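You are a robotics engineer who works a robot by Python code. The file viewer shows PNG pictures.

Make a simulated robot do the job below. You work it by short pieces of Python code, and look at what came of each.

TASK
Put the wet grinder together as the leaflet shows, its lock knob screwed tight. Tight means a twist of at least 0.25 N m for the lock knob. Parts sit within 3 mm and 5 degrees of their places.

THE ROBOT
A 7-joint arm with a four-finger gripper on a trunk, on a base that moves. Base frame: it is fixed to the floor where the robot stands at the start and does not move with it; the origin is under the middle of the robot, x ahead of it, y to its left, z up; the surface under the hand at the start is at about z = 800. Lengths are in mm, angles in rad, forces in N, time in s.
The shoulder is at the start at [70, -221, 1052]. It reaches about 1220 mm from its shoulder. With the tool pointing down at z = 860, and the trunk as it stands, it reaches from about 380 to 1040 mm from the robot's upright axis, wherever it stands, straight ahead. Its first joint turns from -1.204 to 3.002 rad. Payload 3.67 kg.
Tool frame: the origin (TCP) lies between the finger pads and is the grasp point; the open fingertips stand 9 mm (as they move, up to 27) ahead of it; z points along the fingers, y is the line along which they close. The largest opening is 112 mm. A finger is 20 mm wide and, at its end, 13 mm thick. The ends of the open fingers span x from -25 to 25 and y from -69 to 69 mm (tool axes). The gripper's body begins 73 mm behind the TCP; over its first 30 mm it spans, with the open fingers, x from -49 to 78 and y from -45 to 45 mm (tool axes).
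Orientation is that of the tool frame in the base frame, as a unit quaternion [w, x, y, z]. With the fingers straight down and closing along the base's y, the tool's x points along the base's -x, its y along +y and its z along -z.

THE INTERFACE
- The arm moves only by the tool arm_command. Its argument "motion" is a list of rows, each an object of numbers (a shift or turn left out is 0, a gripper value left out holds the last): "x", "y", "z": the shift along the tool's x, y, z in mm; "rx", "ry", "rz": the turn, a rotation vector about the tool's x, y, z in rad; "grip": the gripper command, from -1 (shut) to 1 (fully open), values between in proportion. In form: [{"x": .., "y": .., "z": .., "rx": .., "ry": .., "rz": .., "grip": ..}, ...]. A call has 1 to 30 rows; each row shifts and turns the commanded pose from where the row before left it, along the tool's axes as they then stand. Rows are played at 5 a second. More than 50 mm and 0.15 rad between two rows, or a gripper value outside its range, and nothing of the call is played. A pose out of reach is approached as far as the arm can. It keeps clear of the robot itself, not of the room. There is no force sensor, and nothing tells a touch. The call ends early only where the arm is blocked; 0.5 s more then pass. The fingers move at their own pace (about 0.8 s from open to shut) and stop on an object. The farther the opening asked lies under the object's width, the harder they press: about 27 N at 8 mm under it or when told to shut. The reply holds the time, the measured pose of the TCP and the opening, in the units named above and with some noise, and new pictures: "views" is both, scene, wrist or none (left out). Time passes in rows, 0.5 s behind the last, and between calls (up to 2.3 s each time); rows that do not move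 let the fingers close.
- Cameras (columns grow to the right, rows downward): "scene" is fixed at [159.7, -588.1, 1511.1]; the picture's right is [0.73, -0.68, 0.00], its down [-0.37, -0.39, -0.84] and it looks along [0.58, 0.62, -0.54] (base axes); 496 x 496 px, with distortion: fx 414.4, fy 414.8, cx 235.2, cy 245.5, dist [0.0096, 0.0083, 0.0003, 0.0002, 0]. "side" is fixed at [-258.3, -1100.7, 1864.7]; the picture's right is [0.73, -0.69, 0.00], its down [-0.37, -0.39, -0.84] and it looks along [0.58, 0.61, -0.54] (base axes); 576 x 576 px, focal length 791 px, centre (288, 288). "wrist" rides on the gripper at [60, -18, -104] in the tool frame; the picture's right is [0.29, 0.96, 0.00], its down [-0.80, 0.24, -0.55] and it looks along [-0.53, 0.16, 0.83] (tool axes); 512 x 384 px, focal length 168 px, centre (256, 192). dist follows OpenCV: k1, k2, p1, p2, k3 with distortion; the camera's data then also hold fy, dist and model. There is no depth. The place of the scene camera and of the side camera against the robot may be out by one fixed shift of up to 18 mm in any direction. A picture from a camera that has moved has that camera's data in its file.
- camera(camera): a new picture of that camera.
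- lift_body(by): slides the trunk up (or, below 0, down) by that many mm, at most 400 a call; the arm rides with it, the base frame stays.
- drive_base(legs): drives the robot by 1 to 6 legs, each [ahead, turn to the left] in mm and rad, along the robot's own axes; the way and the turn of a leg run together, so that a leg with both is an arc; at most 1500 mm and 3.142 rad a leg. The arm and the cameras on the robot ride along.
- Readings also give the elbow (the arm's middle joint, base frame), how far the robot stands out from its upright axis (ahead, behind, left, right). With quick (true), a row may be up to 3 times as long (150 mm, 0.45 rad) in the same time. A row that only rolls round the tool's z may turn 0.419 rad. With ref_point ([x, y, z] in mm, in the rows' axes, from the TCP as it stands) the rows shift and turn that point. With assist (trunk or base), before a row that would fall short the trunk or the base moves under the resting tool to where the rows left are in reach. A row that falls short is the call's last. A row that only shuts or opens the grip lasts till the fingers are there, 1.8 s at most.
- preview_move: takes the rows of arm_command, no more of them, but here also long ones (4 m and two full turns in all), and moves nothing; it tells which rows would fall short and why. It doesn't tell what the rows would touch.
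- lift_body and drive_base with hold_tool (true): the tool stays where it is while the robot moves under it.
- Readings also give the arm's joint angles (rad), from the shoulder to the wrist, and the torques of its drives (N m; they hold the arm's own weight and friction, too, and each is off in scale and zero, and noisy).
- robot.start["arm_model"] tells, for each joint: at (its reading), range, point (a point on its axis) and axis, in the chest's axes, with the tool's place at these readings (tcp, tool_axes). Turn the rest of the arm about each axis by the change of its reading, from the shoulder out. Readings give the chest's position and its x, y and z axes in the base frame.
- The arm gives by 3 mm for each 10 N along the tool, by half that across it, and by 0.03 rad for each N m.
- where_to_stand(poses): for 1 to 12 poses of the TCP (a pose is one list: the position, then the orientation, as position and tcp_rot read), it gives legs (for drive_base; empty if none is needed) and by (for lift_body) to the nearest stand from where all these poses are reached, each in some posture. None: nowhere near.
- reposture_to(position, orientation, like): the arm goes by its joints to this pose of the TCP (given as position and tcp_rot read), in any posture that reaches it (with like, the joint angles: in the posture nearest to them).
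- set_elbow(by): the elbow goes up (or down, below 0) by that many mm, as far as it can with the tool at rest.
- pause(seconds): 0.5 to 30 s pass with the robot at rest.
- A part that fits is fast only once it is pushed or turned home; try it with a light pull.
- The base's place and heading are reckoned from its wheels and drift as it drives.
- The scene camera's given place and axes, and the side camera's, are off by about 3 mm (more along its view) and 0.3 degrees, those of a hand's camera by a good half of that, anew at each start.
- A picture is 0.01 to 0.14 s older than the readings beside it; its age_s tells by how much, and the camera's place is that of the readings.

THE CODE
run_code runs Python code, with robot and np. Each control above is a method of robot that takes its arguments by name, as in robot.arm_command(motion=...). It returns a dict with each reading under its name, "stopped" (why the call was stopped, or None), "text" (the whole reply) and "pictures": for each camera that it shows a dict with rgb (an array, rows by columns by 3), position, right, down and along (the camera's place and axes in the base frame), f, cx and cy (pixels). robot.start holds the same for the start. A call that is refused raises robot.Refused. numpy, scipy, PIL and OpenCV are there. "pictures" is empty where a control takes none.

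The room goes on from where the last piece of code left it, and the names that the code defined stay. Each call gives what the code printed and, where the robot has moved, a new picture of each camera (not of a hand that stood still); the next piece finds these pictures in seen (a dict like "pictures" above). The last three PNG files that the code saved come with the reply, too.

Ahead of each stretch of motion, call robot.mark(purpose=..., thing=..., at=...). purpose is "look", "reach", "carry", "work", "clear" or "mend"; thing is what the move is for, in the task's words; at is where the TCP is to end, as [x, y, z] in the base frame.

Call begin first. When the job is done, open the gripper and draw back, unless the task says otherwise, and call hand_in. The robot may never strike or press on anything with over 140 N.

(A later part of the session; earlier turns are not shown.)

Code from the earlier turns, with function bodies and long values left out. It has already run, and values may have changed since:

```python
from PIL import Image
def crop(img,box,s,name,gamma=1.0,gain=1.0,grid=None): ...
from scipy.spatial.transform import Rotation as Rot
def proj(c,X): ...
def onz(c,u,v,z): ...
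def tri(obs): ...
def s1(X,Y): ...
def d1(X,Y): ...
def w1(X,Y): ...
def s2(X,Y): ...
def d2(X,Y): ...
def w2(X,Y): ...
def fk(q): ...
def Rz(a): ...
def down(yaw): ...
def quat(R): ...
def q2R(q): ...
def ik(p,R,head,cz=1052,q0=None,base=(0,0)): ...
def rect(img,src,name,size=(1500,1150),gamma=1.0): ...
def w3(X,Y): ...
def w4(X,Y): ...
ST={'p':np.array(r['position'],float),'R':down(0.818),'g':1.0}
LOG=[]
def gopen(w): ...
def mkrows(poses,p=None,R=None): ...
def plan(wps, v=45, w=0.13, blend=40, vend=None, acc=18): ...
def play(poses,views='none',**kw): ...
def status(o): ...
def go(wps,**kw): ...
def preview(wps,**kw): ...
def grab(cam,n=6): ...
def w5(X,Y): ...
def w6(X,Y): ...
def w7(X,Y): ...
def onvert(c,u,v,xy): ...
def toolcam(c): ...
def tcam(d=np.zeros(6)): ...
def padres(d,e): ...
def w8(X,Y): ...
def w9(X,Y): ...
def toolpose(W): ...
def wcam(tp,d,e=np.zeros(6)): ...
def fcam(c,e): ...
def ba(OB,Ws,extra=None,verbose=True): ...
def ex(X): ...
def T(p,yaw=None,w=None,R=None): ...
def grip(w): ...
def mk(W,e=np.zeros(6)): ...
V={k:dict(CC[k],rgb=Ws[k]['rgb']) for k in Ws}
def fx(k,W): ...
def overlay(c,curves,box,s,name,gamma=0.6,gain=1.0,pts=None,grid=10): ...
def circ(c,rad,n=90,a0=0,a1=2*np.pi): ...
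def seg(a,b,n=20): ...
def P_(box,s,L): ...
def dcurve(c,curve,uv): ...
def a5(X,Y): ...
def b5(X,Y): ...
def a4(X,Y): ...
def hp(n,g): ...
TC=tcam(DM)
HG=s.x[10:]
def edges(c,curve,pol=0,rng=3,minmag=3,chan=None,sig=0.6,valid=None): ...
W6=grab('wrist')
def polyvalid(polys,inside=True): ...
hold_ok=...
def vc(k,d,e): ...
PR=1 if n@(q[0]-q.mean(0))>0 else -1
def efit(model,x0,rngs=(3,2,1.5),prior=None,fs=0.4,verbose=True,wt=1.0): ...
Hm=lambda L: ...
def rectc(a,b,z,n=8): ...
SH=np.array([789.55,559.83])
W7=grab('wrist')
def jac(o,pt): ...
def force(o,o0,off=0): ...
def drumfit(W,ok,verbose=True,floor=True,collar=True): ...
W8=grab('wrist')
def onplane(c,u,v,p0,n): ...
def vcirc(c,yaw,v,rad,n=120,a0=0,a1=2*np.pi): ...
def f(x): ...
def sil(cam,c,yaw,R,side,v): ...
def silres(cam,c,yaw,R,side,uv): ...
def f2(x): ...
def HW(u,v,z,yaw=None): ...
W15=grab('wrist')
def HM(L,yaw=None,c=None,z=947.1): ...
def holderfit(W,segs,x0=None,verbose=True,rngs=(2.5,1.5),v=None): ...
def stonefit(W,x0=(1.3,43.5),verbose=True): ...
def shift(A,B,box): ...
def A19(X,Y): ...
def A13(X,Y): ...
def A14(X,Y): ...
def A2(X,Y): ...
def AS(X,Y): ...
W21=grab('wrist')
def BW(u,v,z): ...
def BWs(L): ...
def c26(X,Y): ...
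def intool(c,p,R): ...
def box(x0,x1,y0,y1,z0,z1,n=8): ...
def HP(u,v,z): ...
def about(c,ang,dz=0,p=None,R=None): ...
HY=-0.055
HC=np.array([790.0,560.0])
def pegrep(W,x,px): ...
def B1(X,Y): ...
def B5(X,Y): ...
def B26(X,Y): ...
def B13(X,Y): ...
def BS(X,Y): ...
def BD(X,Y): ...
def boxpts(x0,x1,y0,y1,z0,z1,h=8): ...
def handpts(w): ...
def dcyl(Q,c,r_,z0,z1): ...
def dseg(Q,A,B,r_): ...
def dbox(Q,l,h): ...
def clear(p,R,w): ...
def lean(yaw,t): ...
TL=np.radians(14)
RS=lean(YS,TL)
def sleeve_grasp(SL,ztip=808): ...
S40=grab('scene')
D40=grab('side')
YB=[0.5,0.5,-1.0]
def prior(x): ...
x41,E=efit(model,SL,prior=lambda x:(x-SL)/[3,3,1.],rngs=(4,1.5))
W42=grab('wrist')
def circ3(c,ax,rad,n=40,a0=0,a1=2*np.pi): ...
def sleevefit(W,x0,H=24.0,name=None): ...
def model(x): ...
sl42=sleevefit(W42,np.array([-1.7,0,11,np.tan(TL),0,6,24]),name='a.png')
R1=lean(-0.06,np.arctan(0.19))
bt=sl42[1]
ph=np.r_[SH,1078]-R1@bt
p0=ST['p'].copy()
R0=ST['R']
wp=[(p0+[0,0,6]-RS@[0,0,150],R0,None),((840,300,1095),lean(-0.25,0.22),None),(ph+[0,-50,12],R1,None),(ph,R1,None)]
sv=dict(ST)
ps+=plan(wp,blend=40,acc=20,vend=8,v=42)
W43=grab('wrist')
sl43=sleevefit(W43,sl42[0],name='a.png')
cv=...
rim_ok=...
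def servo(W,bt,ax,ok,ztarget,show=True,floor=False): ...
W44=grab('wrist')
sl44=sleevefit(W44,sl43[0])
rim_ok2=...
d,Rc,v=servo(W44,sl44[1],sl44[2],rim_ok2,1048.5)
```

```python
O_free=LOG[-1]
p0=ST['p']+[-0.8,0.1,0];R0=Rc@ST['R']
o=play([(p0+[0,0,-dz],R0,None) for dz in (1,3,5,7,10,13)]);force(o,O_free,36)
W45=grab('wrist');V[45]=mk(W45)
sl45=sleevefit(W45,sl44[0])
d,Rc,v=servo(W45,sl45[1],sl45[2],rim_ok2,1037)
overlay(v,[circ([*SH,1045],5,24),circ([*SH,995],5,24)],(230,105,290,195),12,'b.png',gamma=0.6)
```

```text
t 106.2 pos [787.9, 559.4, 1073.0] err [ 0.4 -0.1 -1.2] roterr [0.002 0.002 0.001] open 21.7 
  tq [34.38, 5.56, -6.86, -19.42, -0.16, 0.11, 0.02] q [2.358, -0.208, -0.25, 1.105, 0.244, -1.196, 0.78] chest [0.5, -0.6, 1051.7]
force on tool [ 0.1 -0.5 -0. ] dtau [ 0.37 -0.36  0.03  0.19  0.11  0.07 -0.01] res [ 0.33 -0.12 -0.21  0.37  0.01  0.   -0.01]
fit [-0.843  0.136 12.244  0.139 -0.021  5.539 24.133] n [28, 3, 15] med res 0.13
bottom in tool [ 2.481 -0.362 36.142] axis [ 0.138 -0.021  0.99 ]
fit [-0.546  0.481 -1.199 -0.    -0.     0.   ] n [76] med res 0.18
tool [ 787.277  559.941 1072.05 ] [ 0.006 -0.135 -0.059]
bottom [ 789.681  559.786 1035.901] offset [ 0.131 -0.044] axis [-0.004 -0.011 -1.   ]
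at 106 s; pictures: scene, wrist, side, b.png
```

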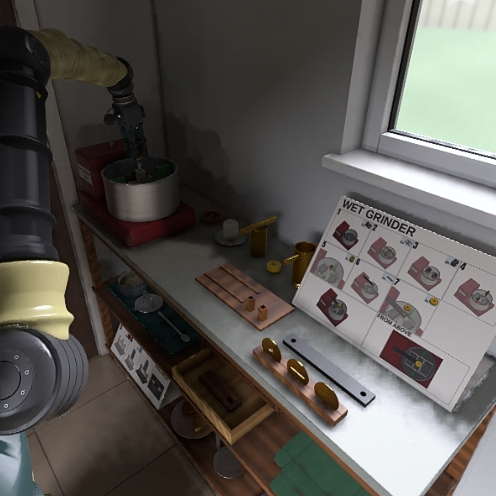

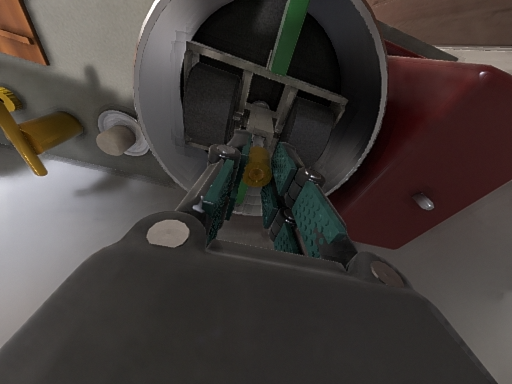

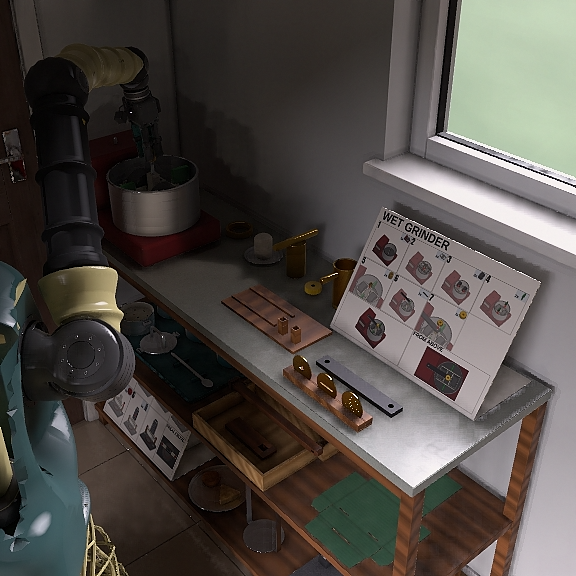

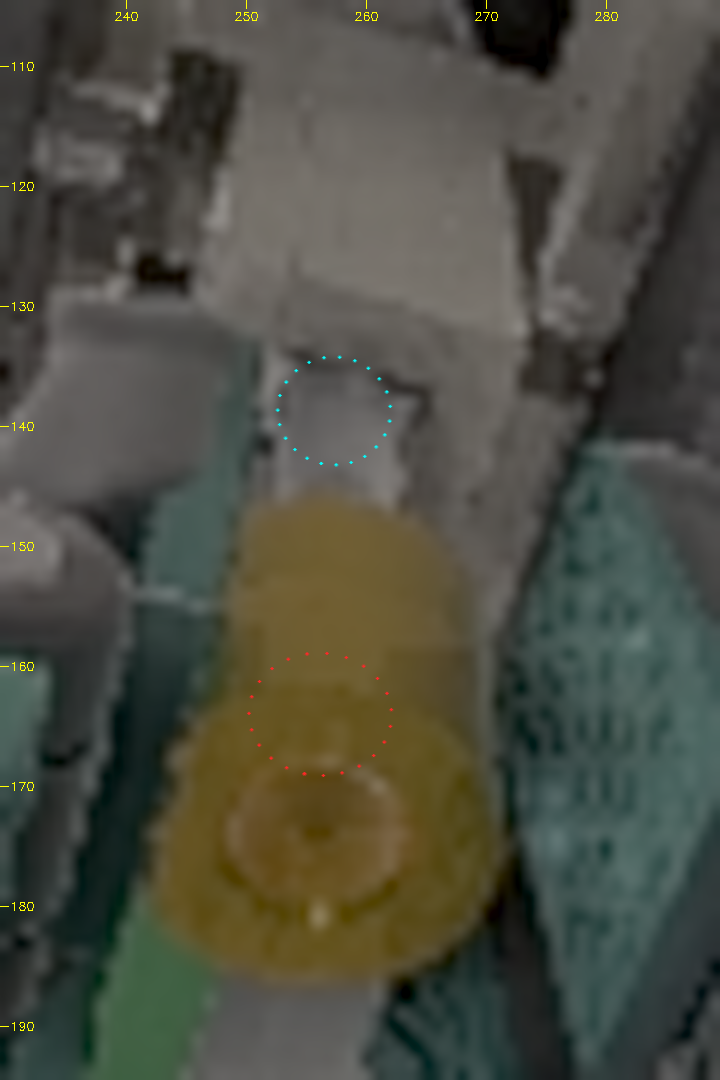

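```python
p0=ST['p']+[0.3,0,0];R0=ST['R']
o=play([(p0+[0,0,-dz],R0,None) for dz in (5,13,22,30,36,40,42.5,43.5)]);force(o,O_free,36)
W46=grab('wrist');V[46]=mk(W46)
p,R=toolpose(W46);print('bottom',p+R@sl45[1])
overlay(V[46],[circ([*SH,1045],5,24),HM(rectc(HG[4],HG[5],HG[6]),HY,HC,948)],(215,110,305,230),10,'b.png',gamma=0.6)
```

```text
t 108.0 pos [787.3, 559.0, 1034.7] err [-0.5 -0.5  4. ] roterr [0.002 0.    0.001] open 21.7 
  tq [29.95, 5.9, -5.81, -15.9, -0.02, 0.03, -0.01] q [2.332, -0.213, -0.243, 1.145, 0.248, -1.129, 0.778] chest [0.2, -0.9, 1051.8]
force on tool [-0.1 -0.7  6. ] dtau [-4.06 -0.02  1.08  3.71  0.25 -0.01 -0.04] res [ 1.21  0.32 -0.17  1.2   0.02  0.01 -0.04]
bottom [790.537 558.515 998.073]
at 108 s; pictures: scene, wrist, side, b.png
```

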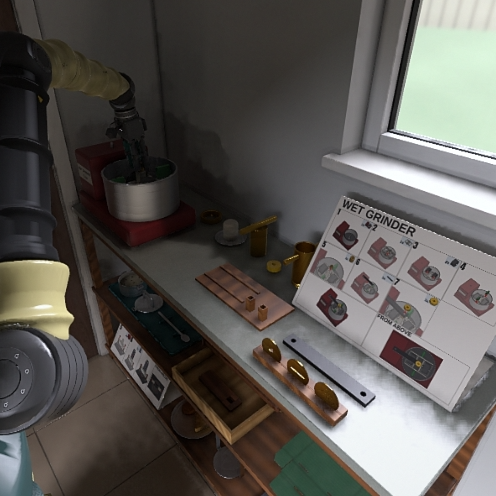

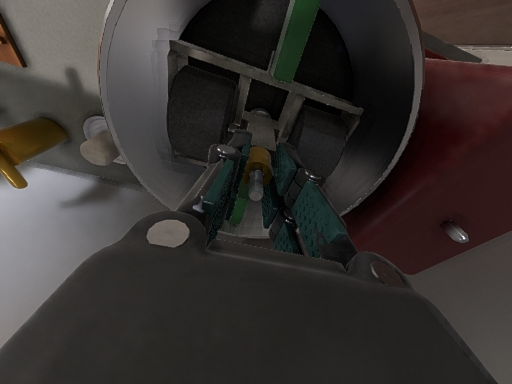

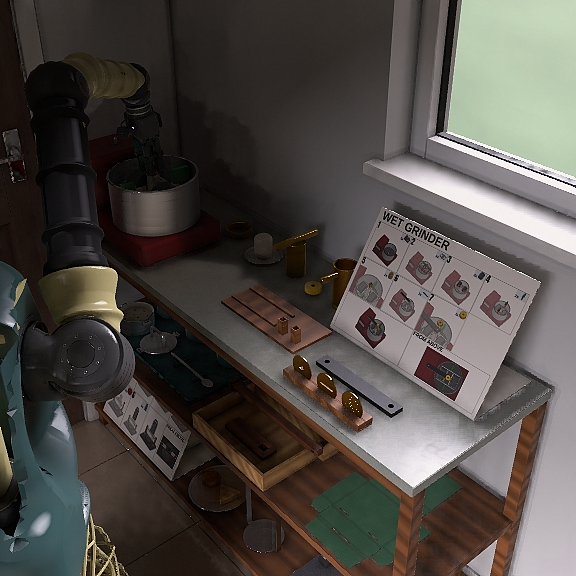

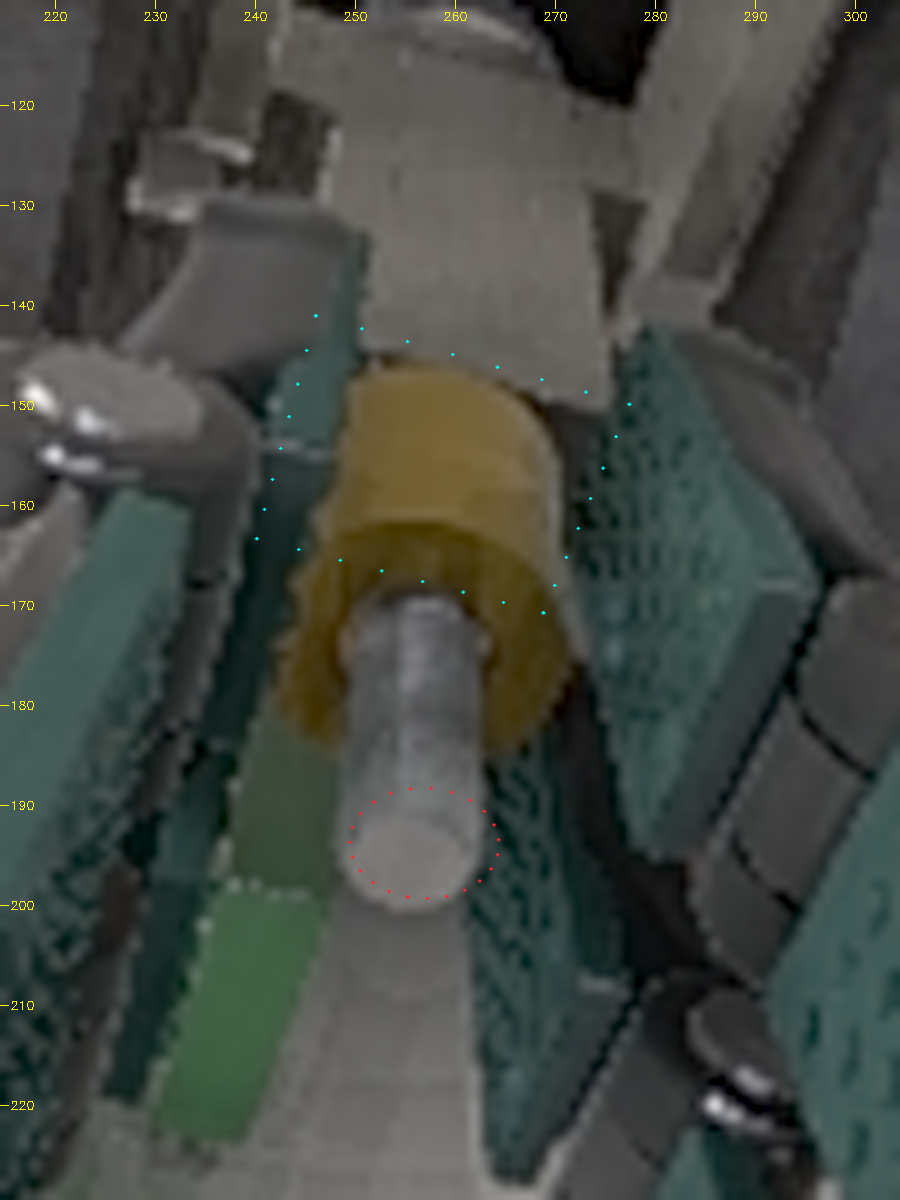

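```python
def AW(L,x): return np.array(L)@Rz(x[3]).T+x[:3]
def model(x):
    hw,hl,hd,rA,rB=x[4:9];out=[]
    for k in(26,33,34,25,24):
        v=V[k]
        out+=[(v,AW(seg([-hw,-100,0],[-hw,100,0],30),x),dict(minmag=10)),(v,AW(seg([hw,-100,0],[hw,100,0],30),x),dict(minmag=10)),(v,AW(circ([0,hd,0],rA,16,0.3,2.6),x),dict(minmag=8)),(v,AW(circ([0,hd,0],rA,16,3.6,5.8),x),dict(minmag=8))]
    out+=[(V[26],AW(circ([0,-hd,0],rB,16),x),dict(minmag=8))]
    return out
x0=np.array([715.2,-257,809.5,-0.0557,16,110,95,6,6])
xa,E=efit(model,x0,prior=lambda x:0.3*(x-x0)/[3,3,1,.02,3,3,1,2,2],rngs=(3,2,1.5))
cv=[AW(rectc(xa[4],xa[5],0,50),xa),AW(circ([0,xa[6],0],xa[7],20),xa),AW(circ([0,-xa[6],0],xa[8],20),xa)]
overlay(V[26],cv,(0,10,190,110),7,'a.png',gamma=0.5)
overlay(V[34],cv,(110,70,200,140),12,'b.png',gamma=0.5)
a1=overlay(fx('S',S40),cv,(275,325,385,415),7,None,gamma=0.9);a2=overlay(fx('D',D40),cv,(305,340,415,430),7,None,gamma=0.9);Image.fromarray(np.hstack([a1,a2])).save('c.png')
print([proj(TC,[xx,0,20])[0].round() for xx in(95,85,75,65,-75,-95,-115)])
```

```text
fit [ 716.245 -254.547  810.564   -0.062   16.944  110.      95.732    5.591    6.388] n [9, 30, 16, 16, 0, 28, 5, 16, 3, 21, 16, 16, 1, 14, 13, 16, 0, 22, 11, 16, 10] med res 0.26
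[array([310.,   8.]), array([301.,  34.]), array([294.,  56.]), array([287.,  77.]), array([236., 232.]), array([232., 244.]), array([229., 255.])]
at 108 s; pictures: a.png, b.png, c.png
```

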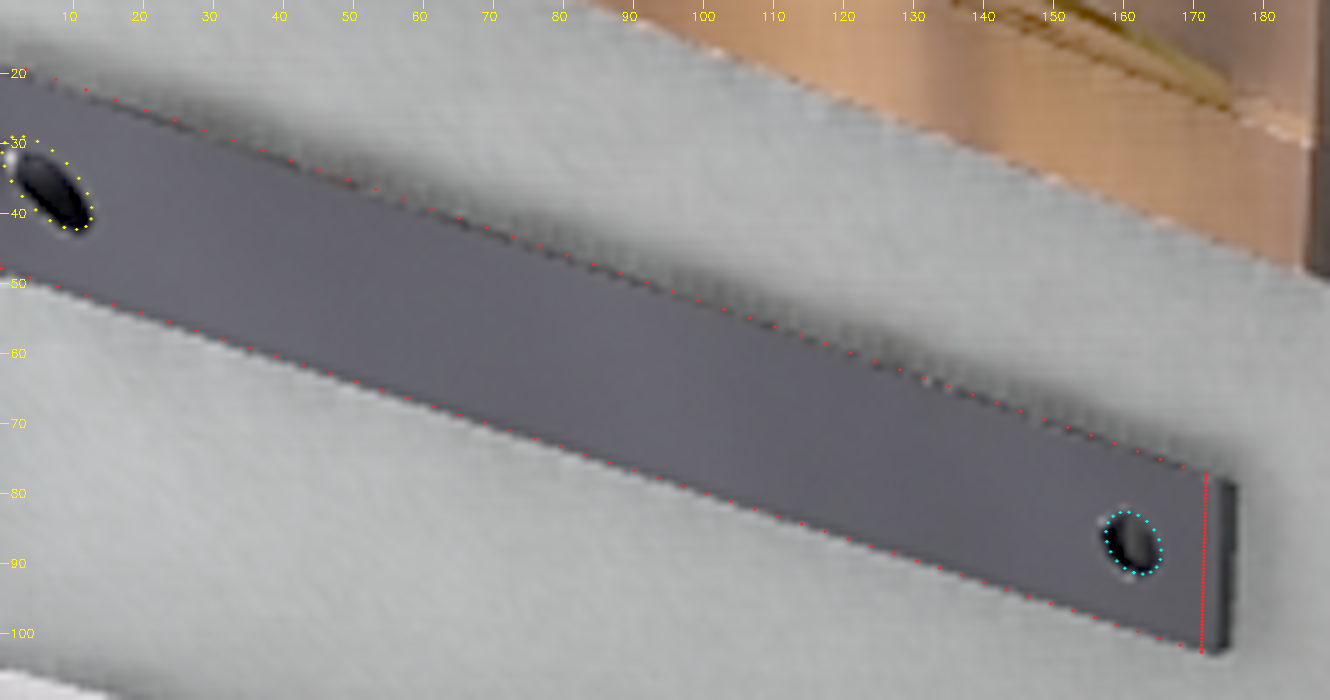

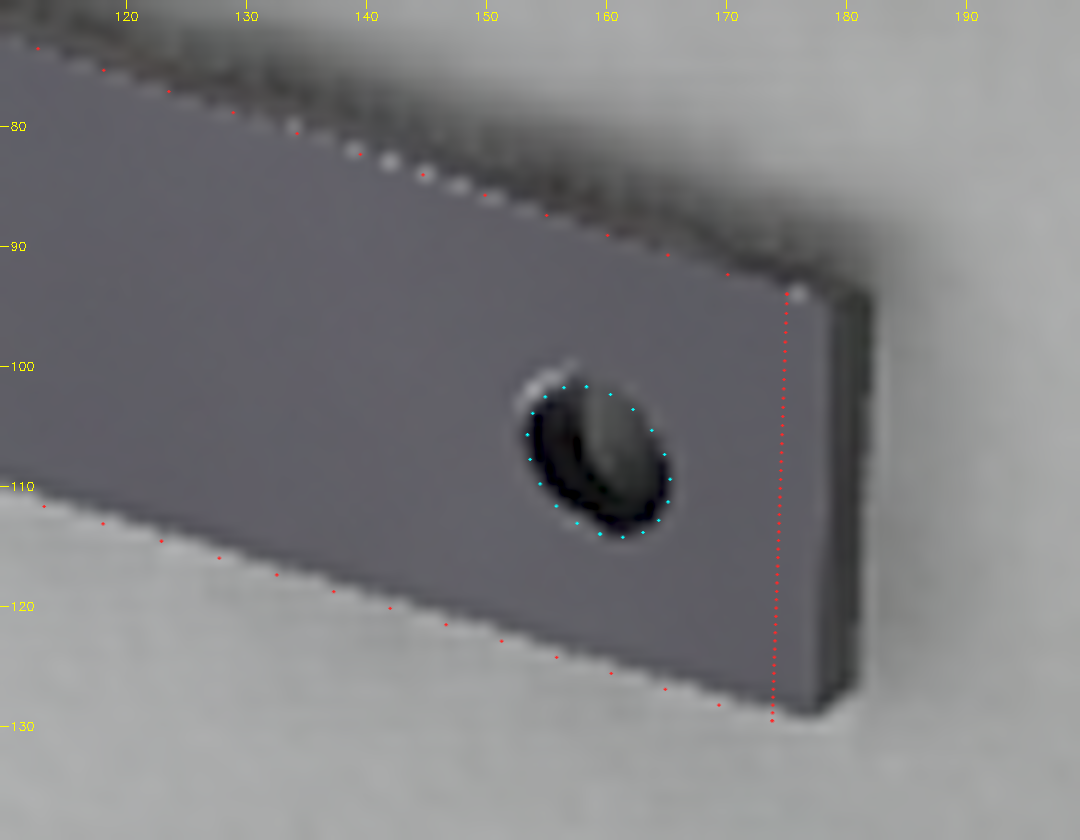

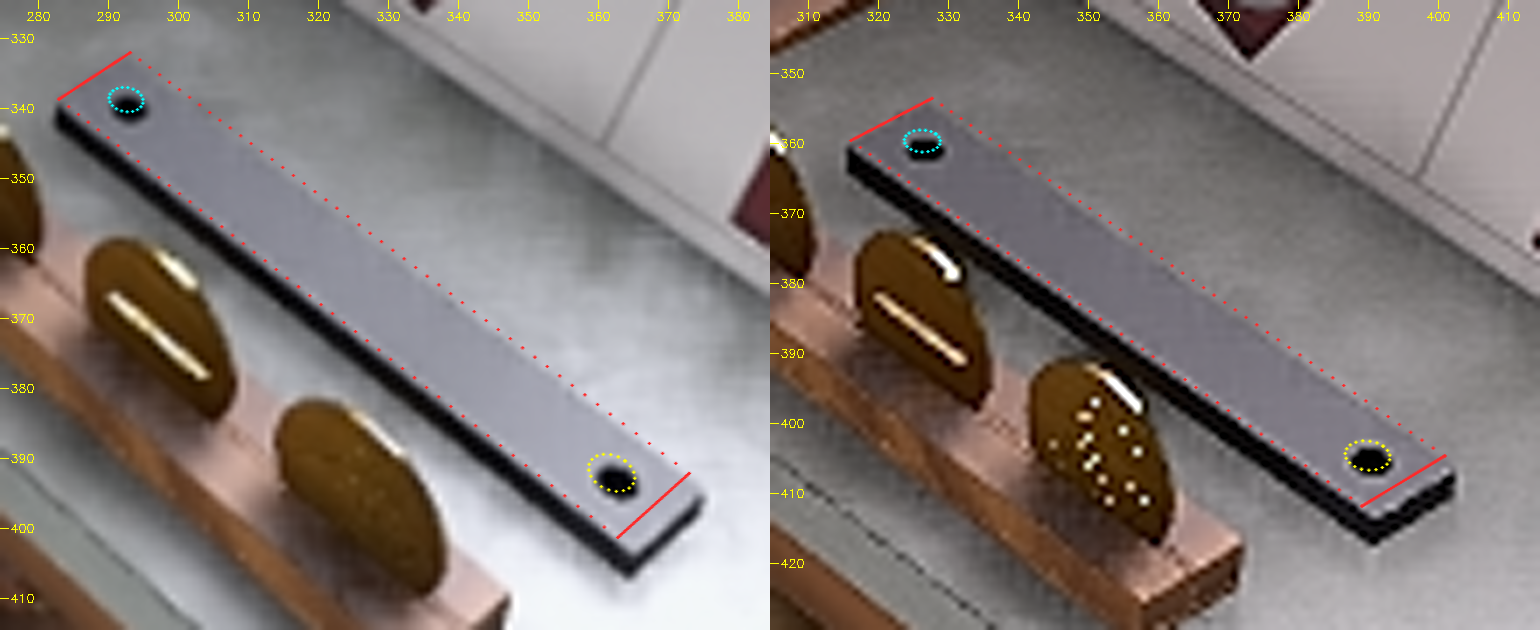

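```python
R0=ST['R'];p0=ST['p']+[0,0,4]
YA=-0.06+np.pi/2;ga=AW([0,-12,0],xa)
ps=[(p0+[0,0,dz],R0,None) for dz in(8,26)]
wp=[(np.r_[p0[:2],1112],lean(0,0.1),gopen(42)),((770,380,1100),down(0.35),gopen(44)),((ga[0],ga[1]+20,980),down(YA-0.1),gopen(48)),((ga[0],ga[1],893),down(YA),gopen(48))]
sv=dict(ST);ST['p']=ps[-1][0];ST['g']=gopen(38);ps+=plan(wp,blend=35,acc=24,vend=10,w=0.145,v=48);ST.update(sv)
print(len(ps),robot.preview_move(motion=mkrows(ps[:29]+[(np.r_[ga[:2],828],down(YA),None)]))['text'])
robot.mark(purpose='clear',thing='brass sleeve',at=[787,559,1110])
o=play([(p0,R0,None),(p0,R0,gopen(38))])
W47=grab('wrist',4)
robot.mark(purpose='reach',thing='lock arm',at=[ga[0],ga[1],828])
o=play(ps)
W48=grab('wrist');V[48]=mk(W48);S48=grab('scene')
xa[5]=112;xa[6]=95
cv=[AW(rectc(xa[4],xa[5],0,50),xa),AW(circ([0,xa[6],0],5.6,20),xa),AW(circ([0,-xa[6],0],5.6,20),xa)]
overlay(V[48],cv,(170,0,370,250),4.5,'a.png',gamma=0.6)
crop(W47['rgb'],(205,110,315,230),8,'b.png',0.55)
```

```text
24 every row is in reach
t 108.8 pos [788.3, 559.7, 1034.1] err [ 0.5  0.2 -0.6] roterr [0.002 0.002 0.001] open 38.2 
  tq [34.45, 5.5, -6.6, -18.8, -0.01, 0.1, -0.02] q [2.334, -0.211, -0.243, 1.143, 0.246, -1.133, 0.78] chest [0.6, -0.7, 1051.7]
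t 114.1 pos [715.4, -265.6, 890.1] err [-0.1  0.9 -2.9] roterr [-0.003  0.     0.001] open 47.4 
  tq [10.7, -26.92, -3.6, -11.68, -0.05, -0.11, 0.05] q [2.822, 0.342, -1.131, 2.166, 0.283, -0.552, -2.089] chest [0.8, -0.9, 1051.9]
at 114 s; pictures: scene, wrist, side, a.png, b.png
```

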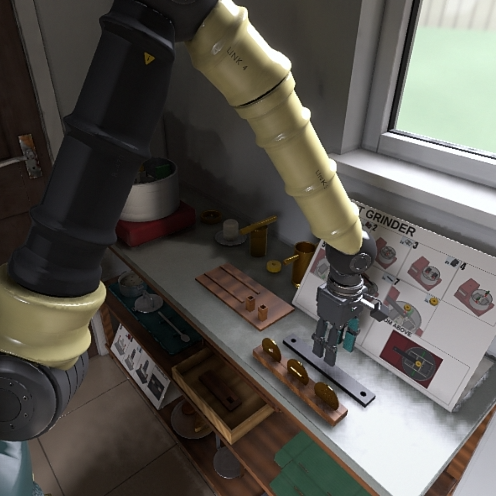

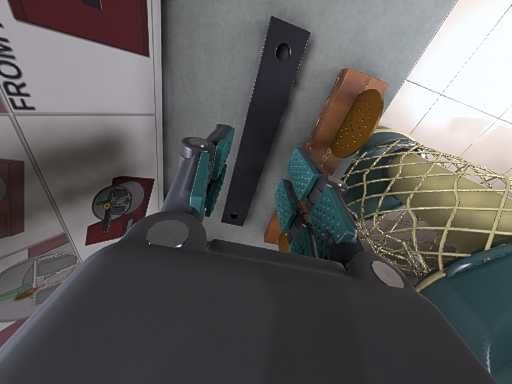

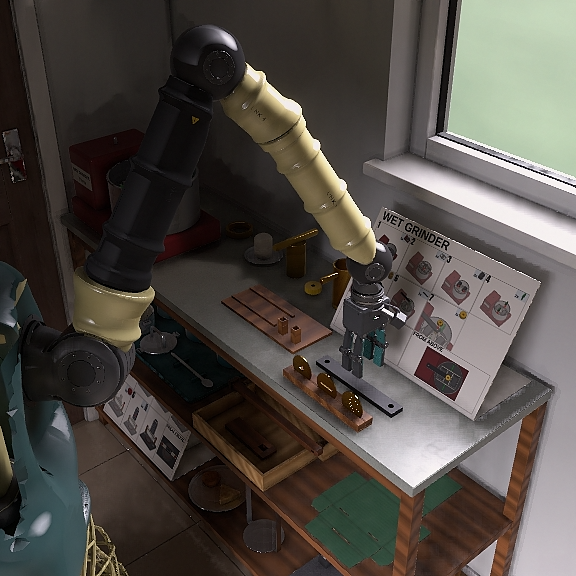

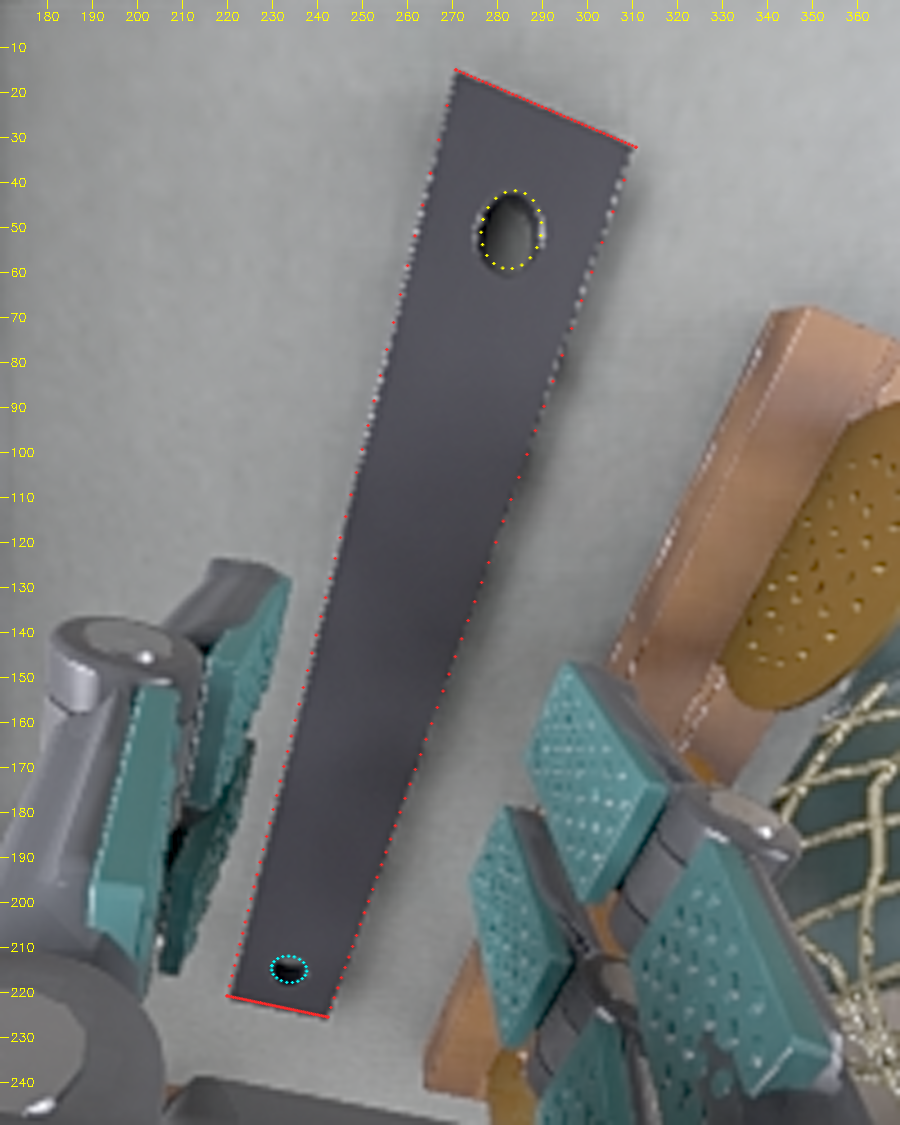

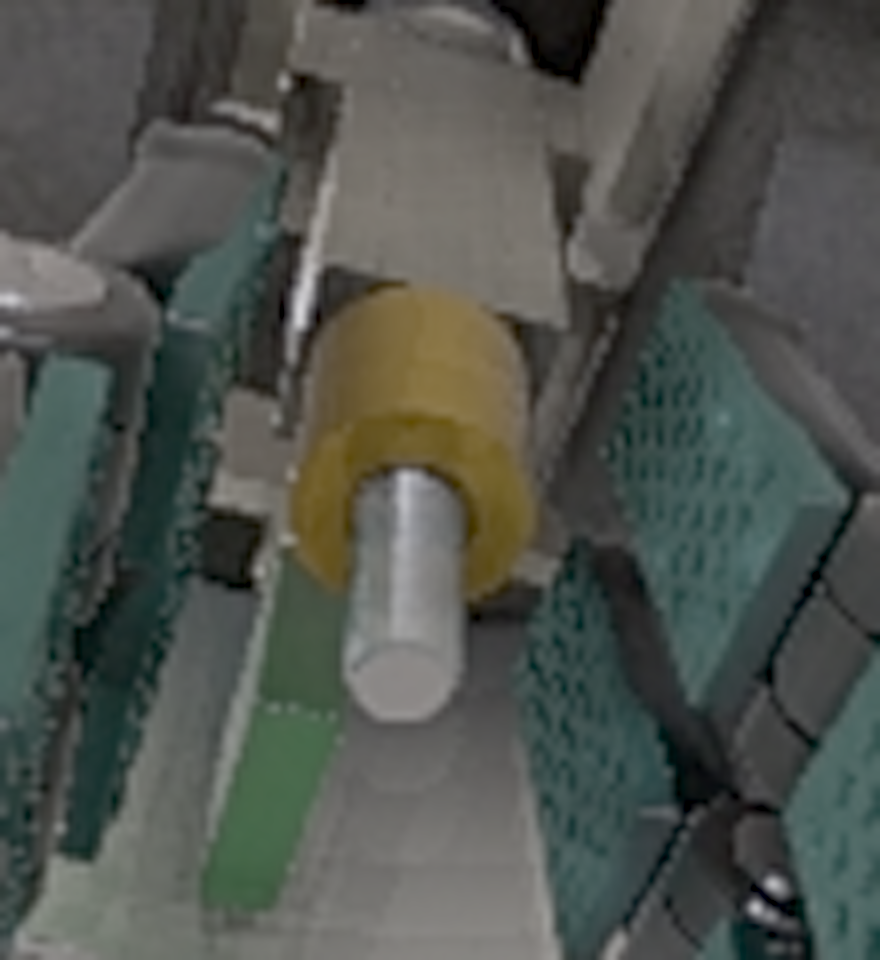

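```python
def armmodel(v,x,far=True):
    hw,hl,hd,rA,rB=x[4:9]
    out=[(v,AW(seg([-hw,-105,0],[-hw,105,0],40),x),dict(minmag=8)),(v,AW(seg([hw,-105,0],[hw,105,0],40),x),dict(minmag=8)),(v,AW(seg([-13,-hl,0],[13,-hl,0],10),x),dict(minmag=8)),(v,AW(circ([0,-hd,0],rB,24),x),dict(minmag=6))]
    if far: out+=[(v,AW(seg([-13,hl,0],[13,hl,0],6),x),dict(minmag=8)),(v,AW(circ([0,hd,0],rA,14),x),dict(minmag=6))]
    return out
x0=xa.copy();x0[7:9]=5.6;x0[2]=809.8
xb,E=efit(lambda x:armmodel(V[48],x),x0,prior=lambda x:0.5*(x-x0)/[3,3,0.7,.02,3,3,1,2,2],rngs=(2,1.5))
a1=overlay(V[48],[q[1] for q in armmodel(V[48],xb)],(265,30,300,72),16,None,pts=np.vstack(E)[:,1:3]);a2=overlay(V[48],[q[1] for q in armmodel(V[48],xb)],(215,192,250,234),16,None,pts=np.vstack(E)[:,1:3]);Image.fromarray(np.hstack([a1,a2])).save('a.png')
ga=AW([0,-12,0],xb);O_free=LOG[-1]
ps=plan([((ga[0],ga[1]-0.5,832.2),Rot.from_rotvec([0.002,0,0]).as_matrix()@down(xb[3]+np.pi/2),gopen(44))],v=26,vend=4,acc=11)
o=play(ps);force(o,O_free,27)
W49=grab('wrist',3);print(toolpose(W49)[0])
```

```text
fit [ 716.032 -253.351  810.004   -0.058   16.751  113.357   95.526    5.007    5.745] n [29, 40, 10, 21, 6, 14] med res 0.15
t 115.4 pos [716.0, -264.2, 830.4] err [ 0.7  1.6 -1.8] roterr [-0.003  0.002 -0.002] open 44.7 
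  tq [11.26, -29.36, -2.81, -9.63, 0.06, -0.02, 0.03] q [2.782, 0.443, -1.087, 2.173, 0.298, -0.436, -2.096] chest [0.9, -1.0, 1052.1]
force on tool [-0.6 -0.7  0. ] dtau [ 0.56 -2.44  0.79  2.05  0.11  0.09 -0.02] res [ 0.33 -2.3   0.3   2.33  0.01  0.05 -0.02]
[ 714.811 -263.72   829.749]
at 115 s; pictures: scene, wrist, side, a.png
```

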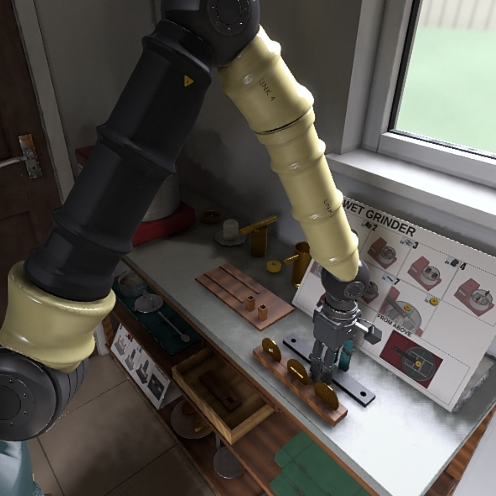

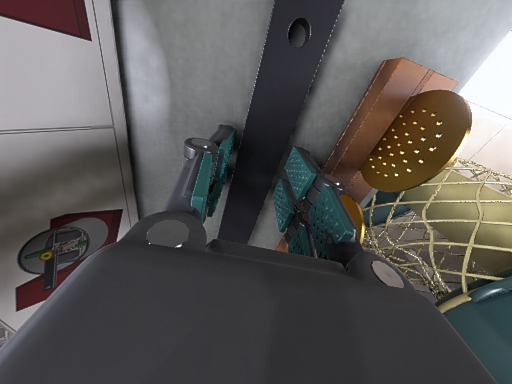

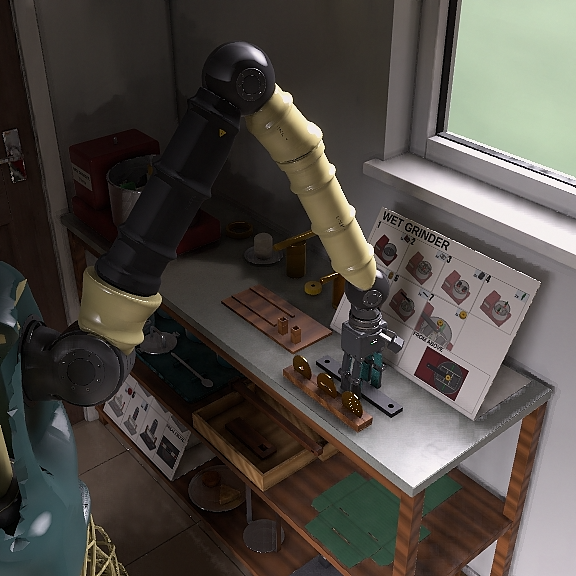

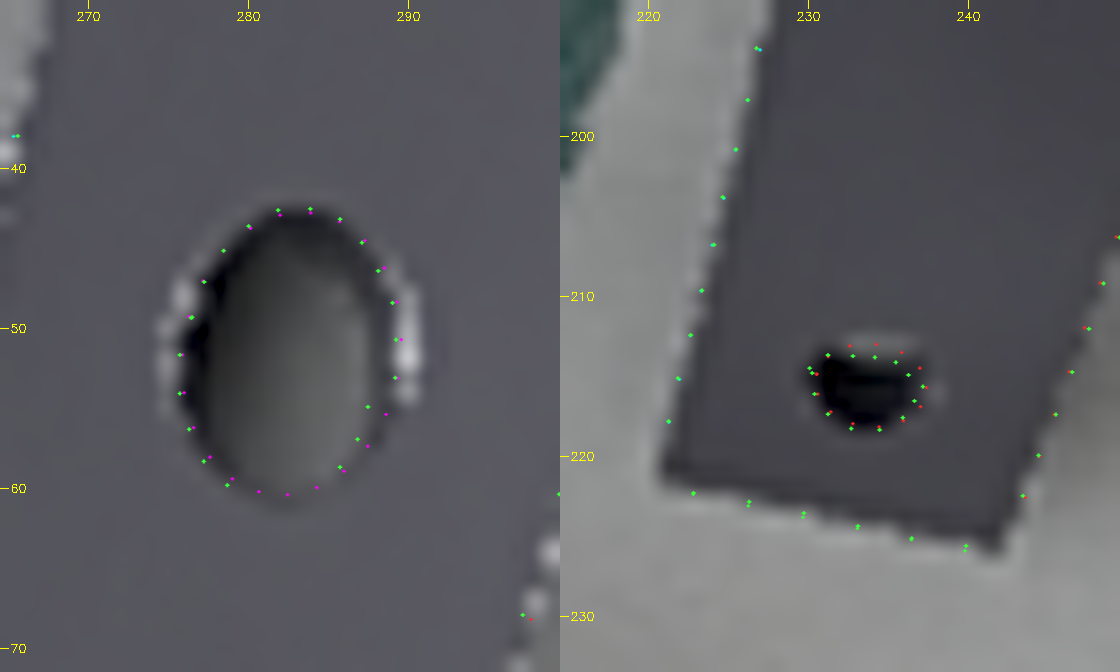

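```python
o=play([(ST['p'],ST['R'],-1.0)])
W50=grab('wrist');V[50]=mk(W50)
tiles=[];PV=[]
for W,ok in((W43,rim_ok),(W44,rim_ok2),(W45,rim_ok2),(W6,hold_ok),(W7,hold_ok),(W8,hold_ok),(W15,polyvalid([[(280,0),(340,0),(340,145),(305,145),(300,60)],[(40,80),(80,80),(170,190),(160,215),(40,130)]])),(W21,polyvalid([[(200,110),(230,20),(440,0),(440,230),(365,225),(375,120),(240,76),(230,118)]]))):
    p,R,v=drumfit(W,ok,verbose=False,floor=False,collar=False);PV.append(v)
    u,w_=proj(v,[799.8,748.1,1033])[0].astype(int)
    tiles.append(overlay(v,[circ([799.8,748.1,1039.5],3,12),circ([799.8,748.1,1021],5,16)],(u-19,w_-16,u+19,w_+16),9,None,gamma=0.55,grid=None))
Image.fromarray(np.vstack([np.hstack(tiles[:4]),np.hstack(tiles[4:])])).save('a.png')
crop(W50['rgb'],(200,0,360,250),4.5,'b.png',0.6)
```

```text
t 116.5 pos [716.3, -264.1, 830.4] err [ 1.   1.7 -1.8] roterr [-0.003  0.002 -0.002] open 34.1 
  tq [11.1, -28.77, -2.58, -10.17, 0.03, -0.05, 0.01] q [2.782, 0.443, -1.086, 2.173, 0.297, -0.436, -2.094] chest [0.8, -1.0, 1052.1]
at 117 s; pictures: scene, wrist, side, a.png, b.png
```

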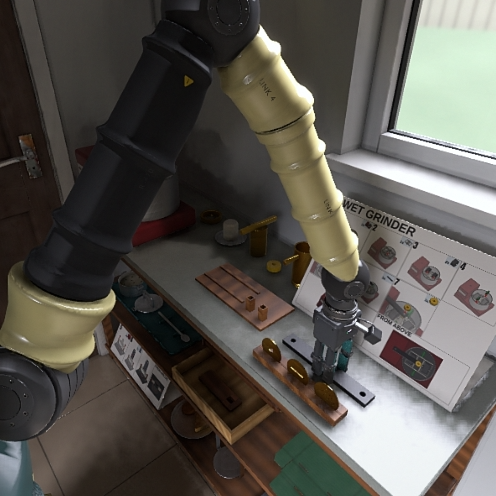

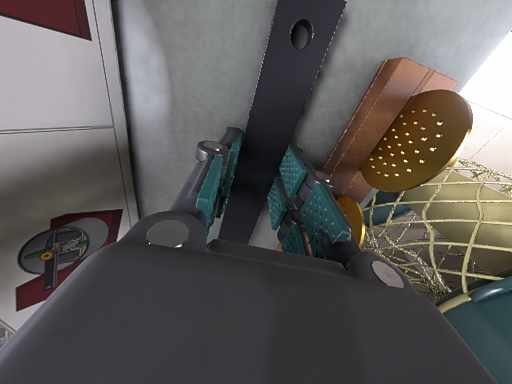

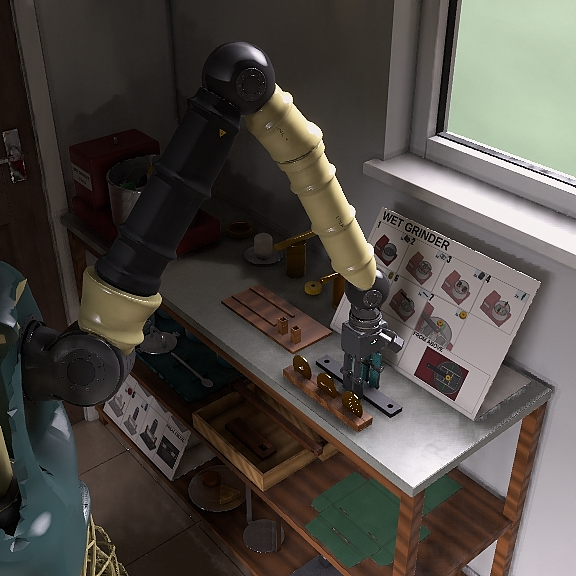

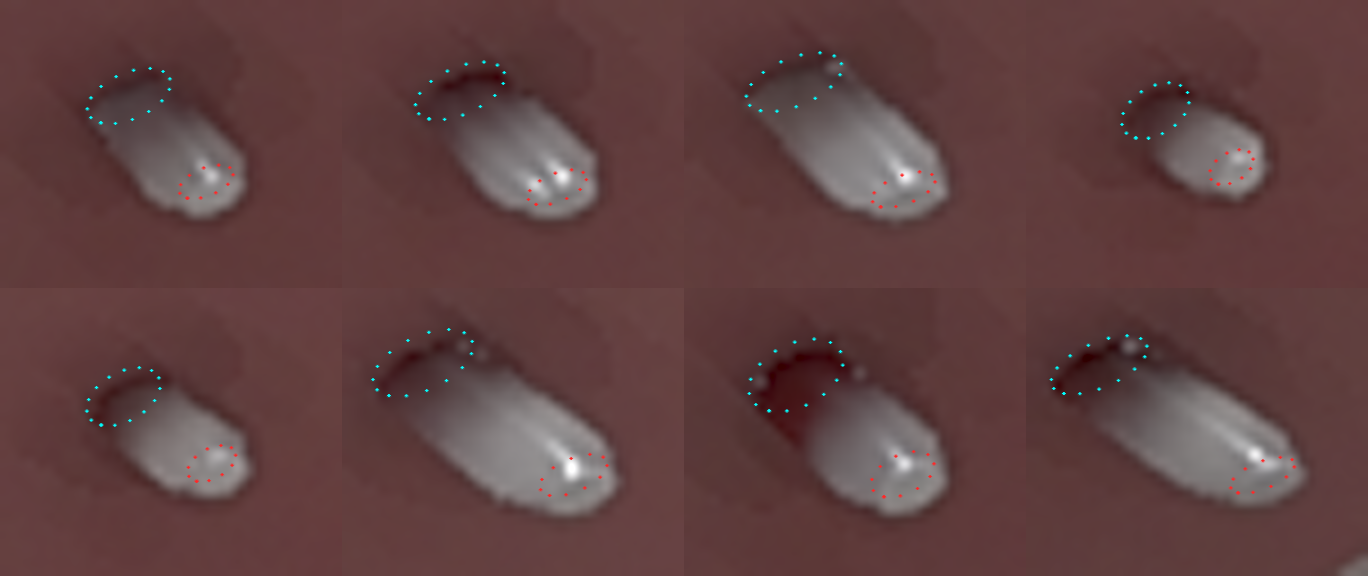

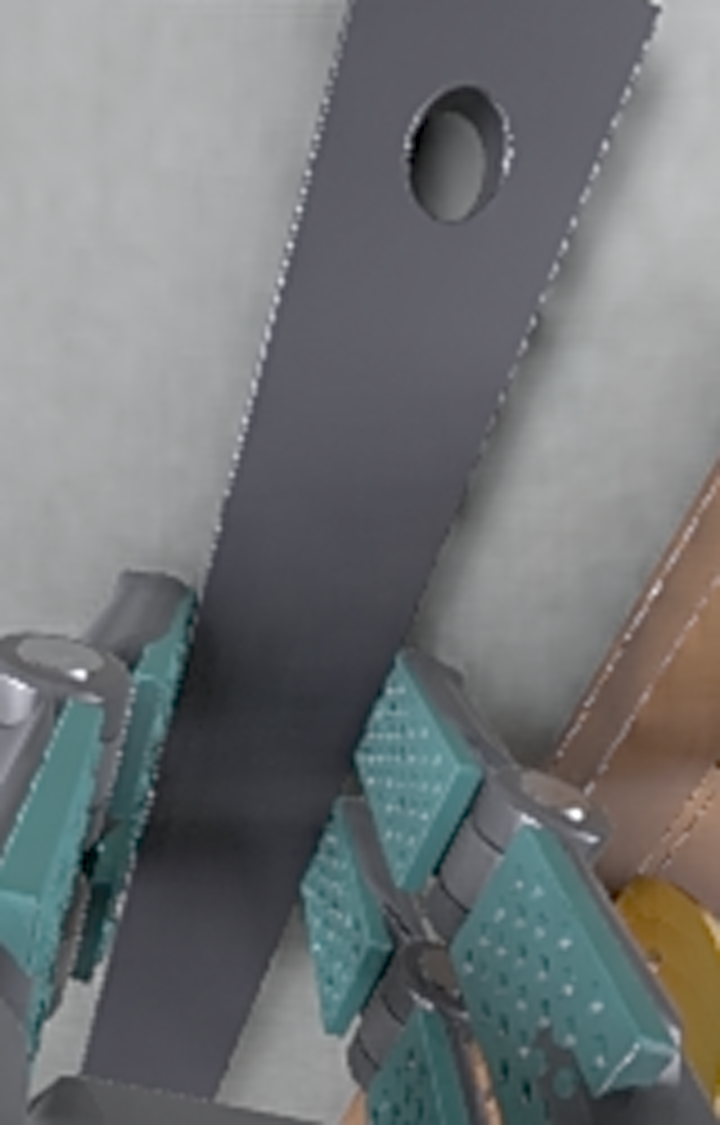

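```python
def barfit(W,x0,name=None):
    c=dict(TC,rgb=W['rgb'])
    # x: hole x,y,z in tool; yaw; pitch
    def Bm(L,x): return np.array(L)@(Rot.from_rotvec([0,x[4],x[3]]).as_matrix()).T+x[:3]
    def model(x): return [(c,Bm(seg([-55,-16.9,0],[8,-16.9,0],30),x),dict(minmag=6)),(c,Bm(seg([-50,16.9,0],[12,16.9,0],30),x),dict(minmag=6)),(c,Bm(seg([-150,16.9,0],[-125,16.9,0],5),x),dict(minmag=6)),(c,Bm(circ([0,0,0],x[5],30),x),dict(minmag=5))]
    x0=np.array(x0,float)
    x,E=efit(model,x0,prior=lambda x:0.5*(x-x0)/[3,1,1.5,.01,.01,.3],rngs=(3,1.5))
    if name: overlay(c,[q[1] for q in model(x)],(240,0,360,150),7,name,pts=np.vstack(E)[:,1:3],gamma=0.55)
    return x,Bm
bx,Bm=barfit(W50,[84.7,0,20,0,0,5.8])
YP=-0.057;R1=down(YP+np.pi/2);ph=np.r_[SH+[0.6,0],1062+8.5]-R1@bx[:3];print(ph)
p0=ST['p'].copy();R0=ST['R']
ps=[(p0+[0,0,dz],R0,None) for dz in(4,16)]
wp=[(p0+[0,10,130],R0,None),((765,250,1125),R1,None),((ph[0]-2,ph[1]-40,1125),R1,None),(ph,R1,None)]
sv=dict(ST);ST['p']=ps[-1][0];ps+=plan(wp,blend=45,acc=20,vend=8,v=46);ST.update(sv)
print(len(ps),robot.preview_move(motion=mkrows(ps[:29]+[(ph-[0,0,42],R1,None)]))['text'])
robot.mark(purpose='carry',thing='lock arm',at=list(ph-[0,0,41]))
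o=play(ps)
W51=grab('wrist');V[51]=mk(W51);S51=grab('scene');D51=grab('side')
bx,Bm=barfit(W51,bx,'a.png')
overlay(V[51],[circ([*SH,998.35],114.95,150),circ([*SH,1045],5,20),circ([*SH,1021],12,30)],(60,0,460,260),3.3,'b.png',gamma=0.55)
```

```text
fit [85.41   0.772 23.636 -0.003  0.001  5.998] n [28, 23, 5, 28] med res 0.23
[ 795.786  645.057 1094.136]
27 every row is in reach
t 122.2 pos [795.0, 645.8, 1092.0] err [-0.8  0.7 -2.1] roterr [-0.003  0.    -0.004] open 34.1 
  tq [39.34, 4.09, -4.58, -19.85, 0.18, -0.06, 0.04] q [2.082, -0.176, -0.356, 0.532, 0.396, -1.588, -0.714] chest [0.8, -0.4, 1051.7]
fit [85.136  0.208 21.286 -0.003 -0.004  6.159] n [16, 28, 0, 27] med res 0.27
at 122 s; pictures: scene, wrist, side, a.png, b.png
```

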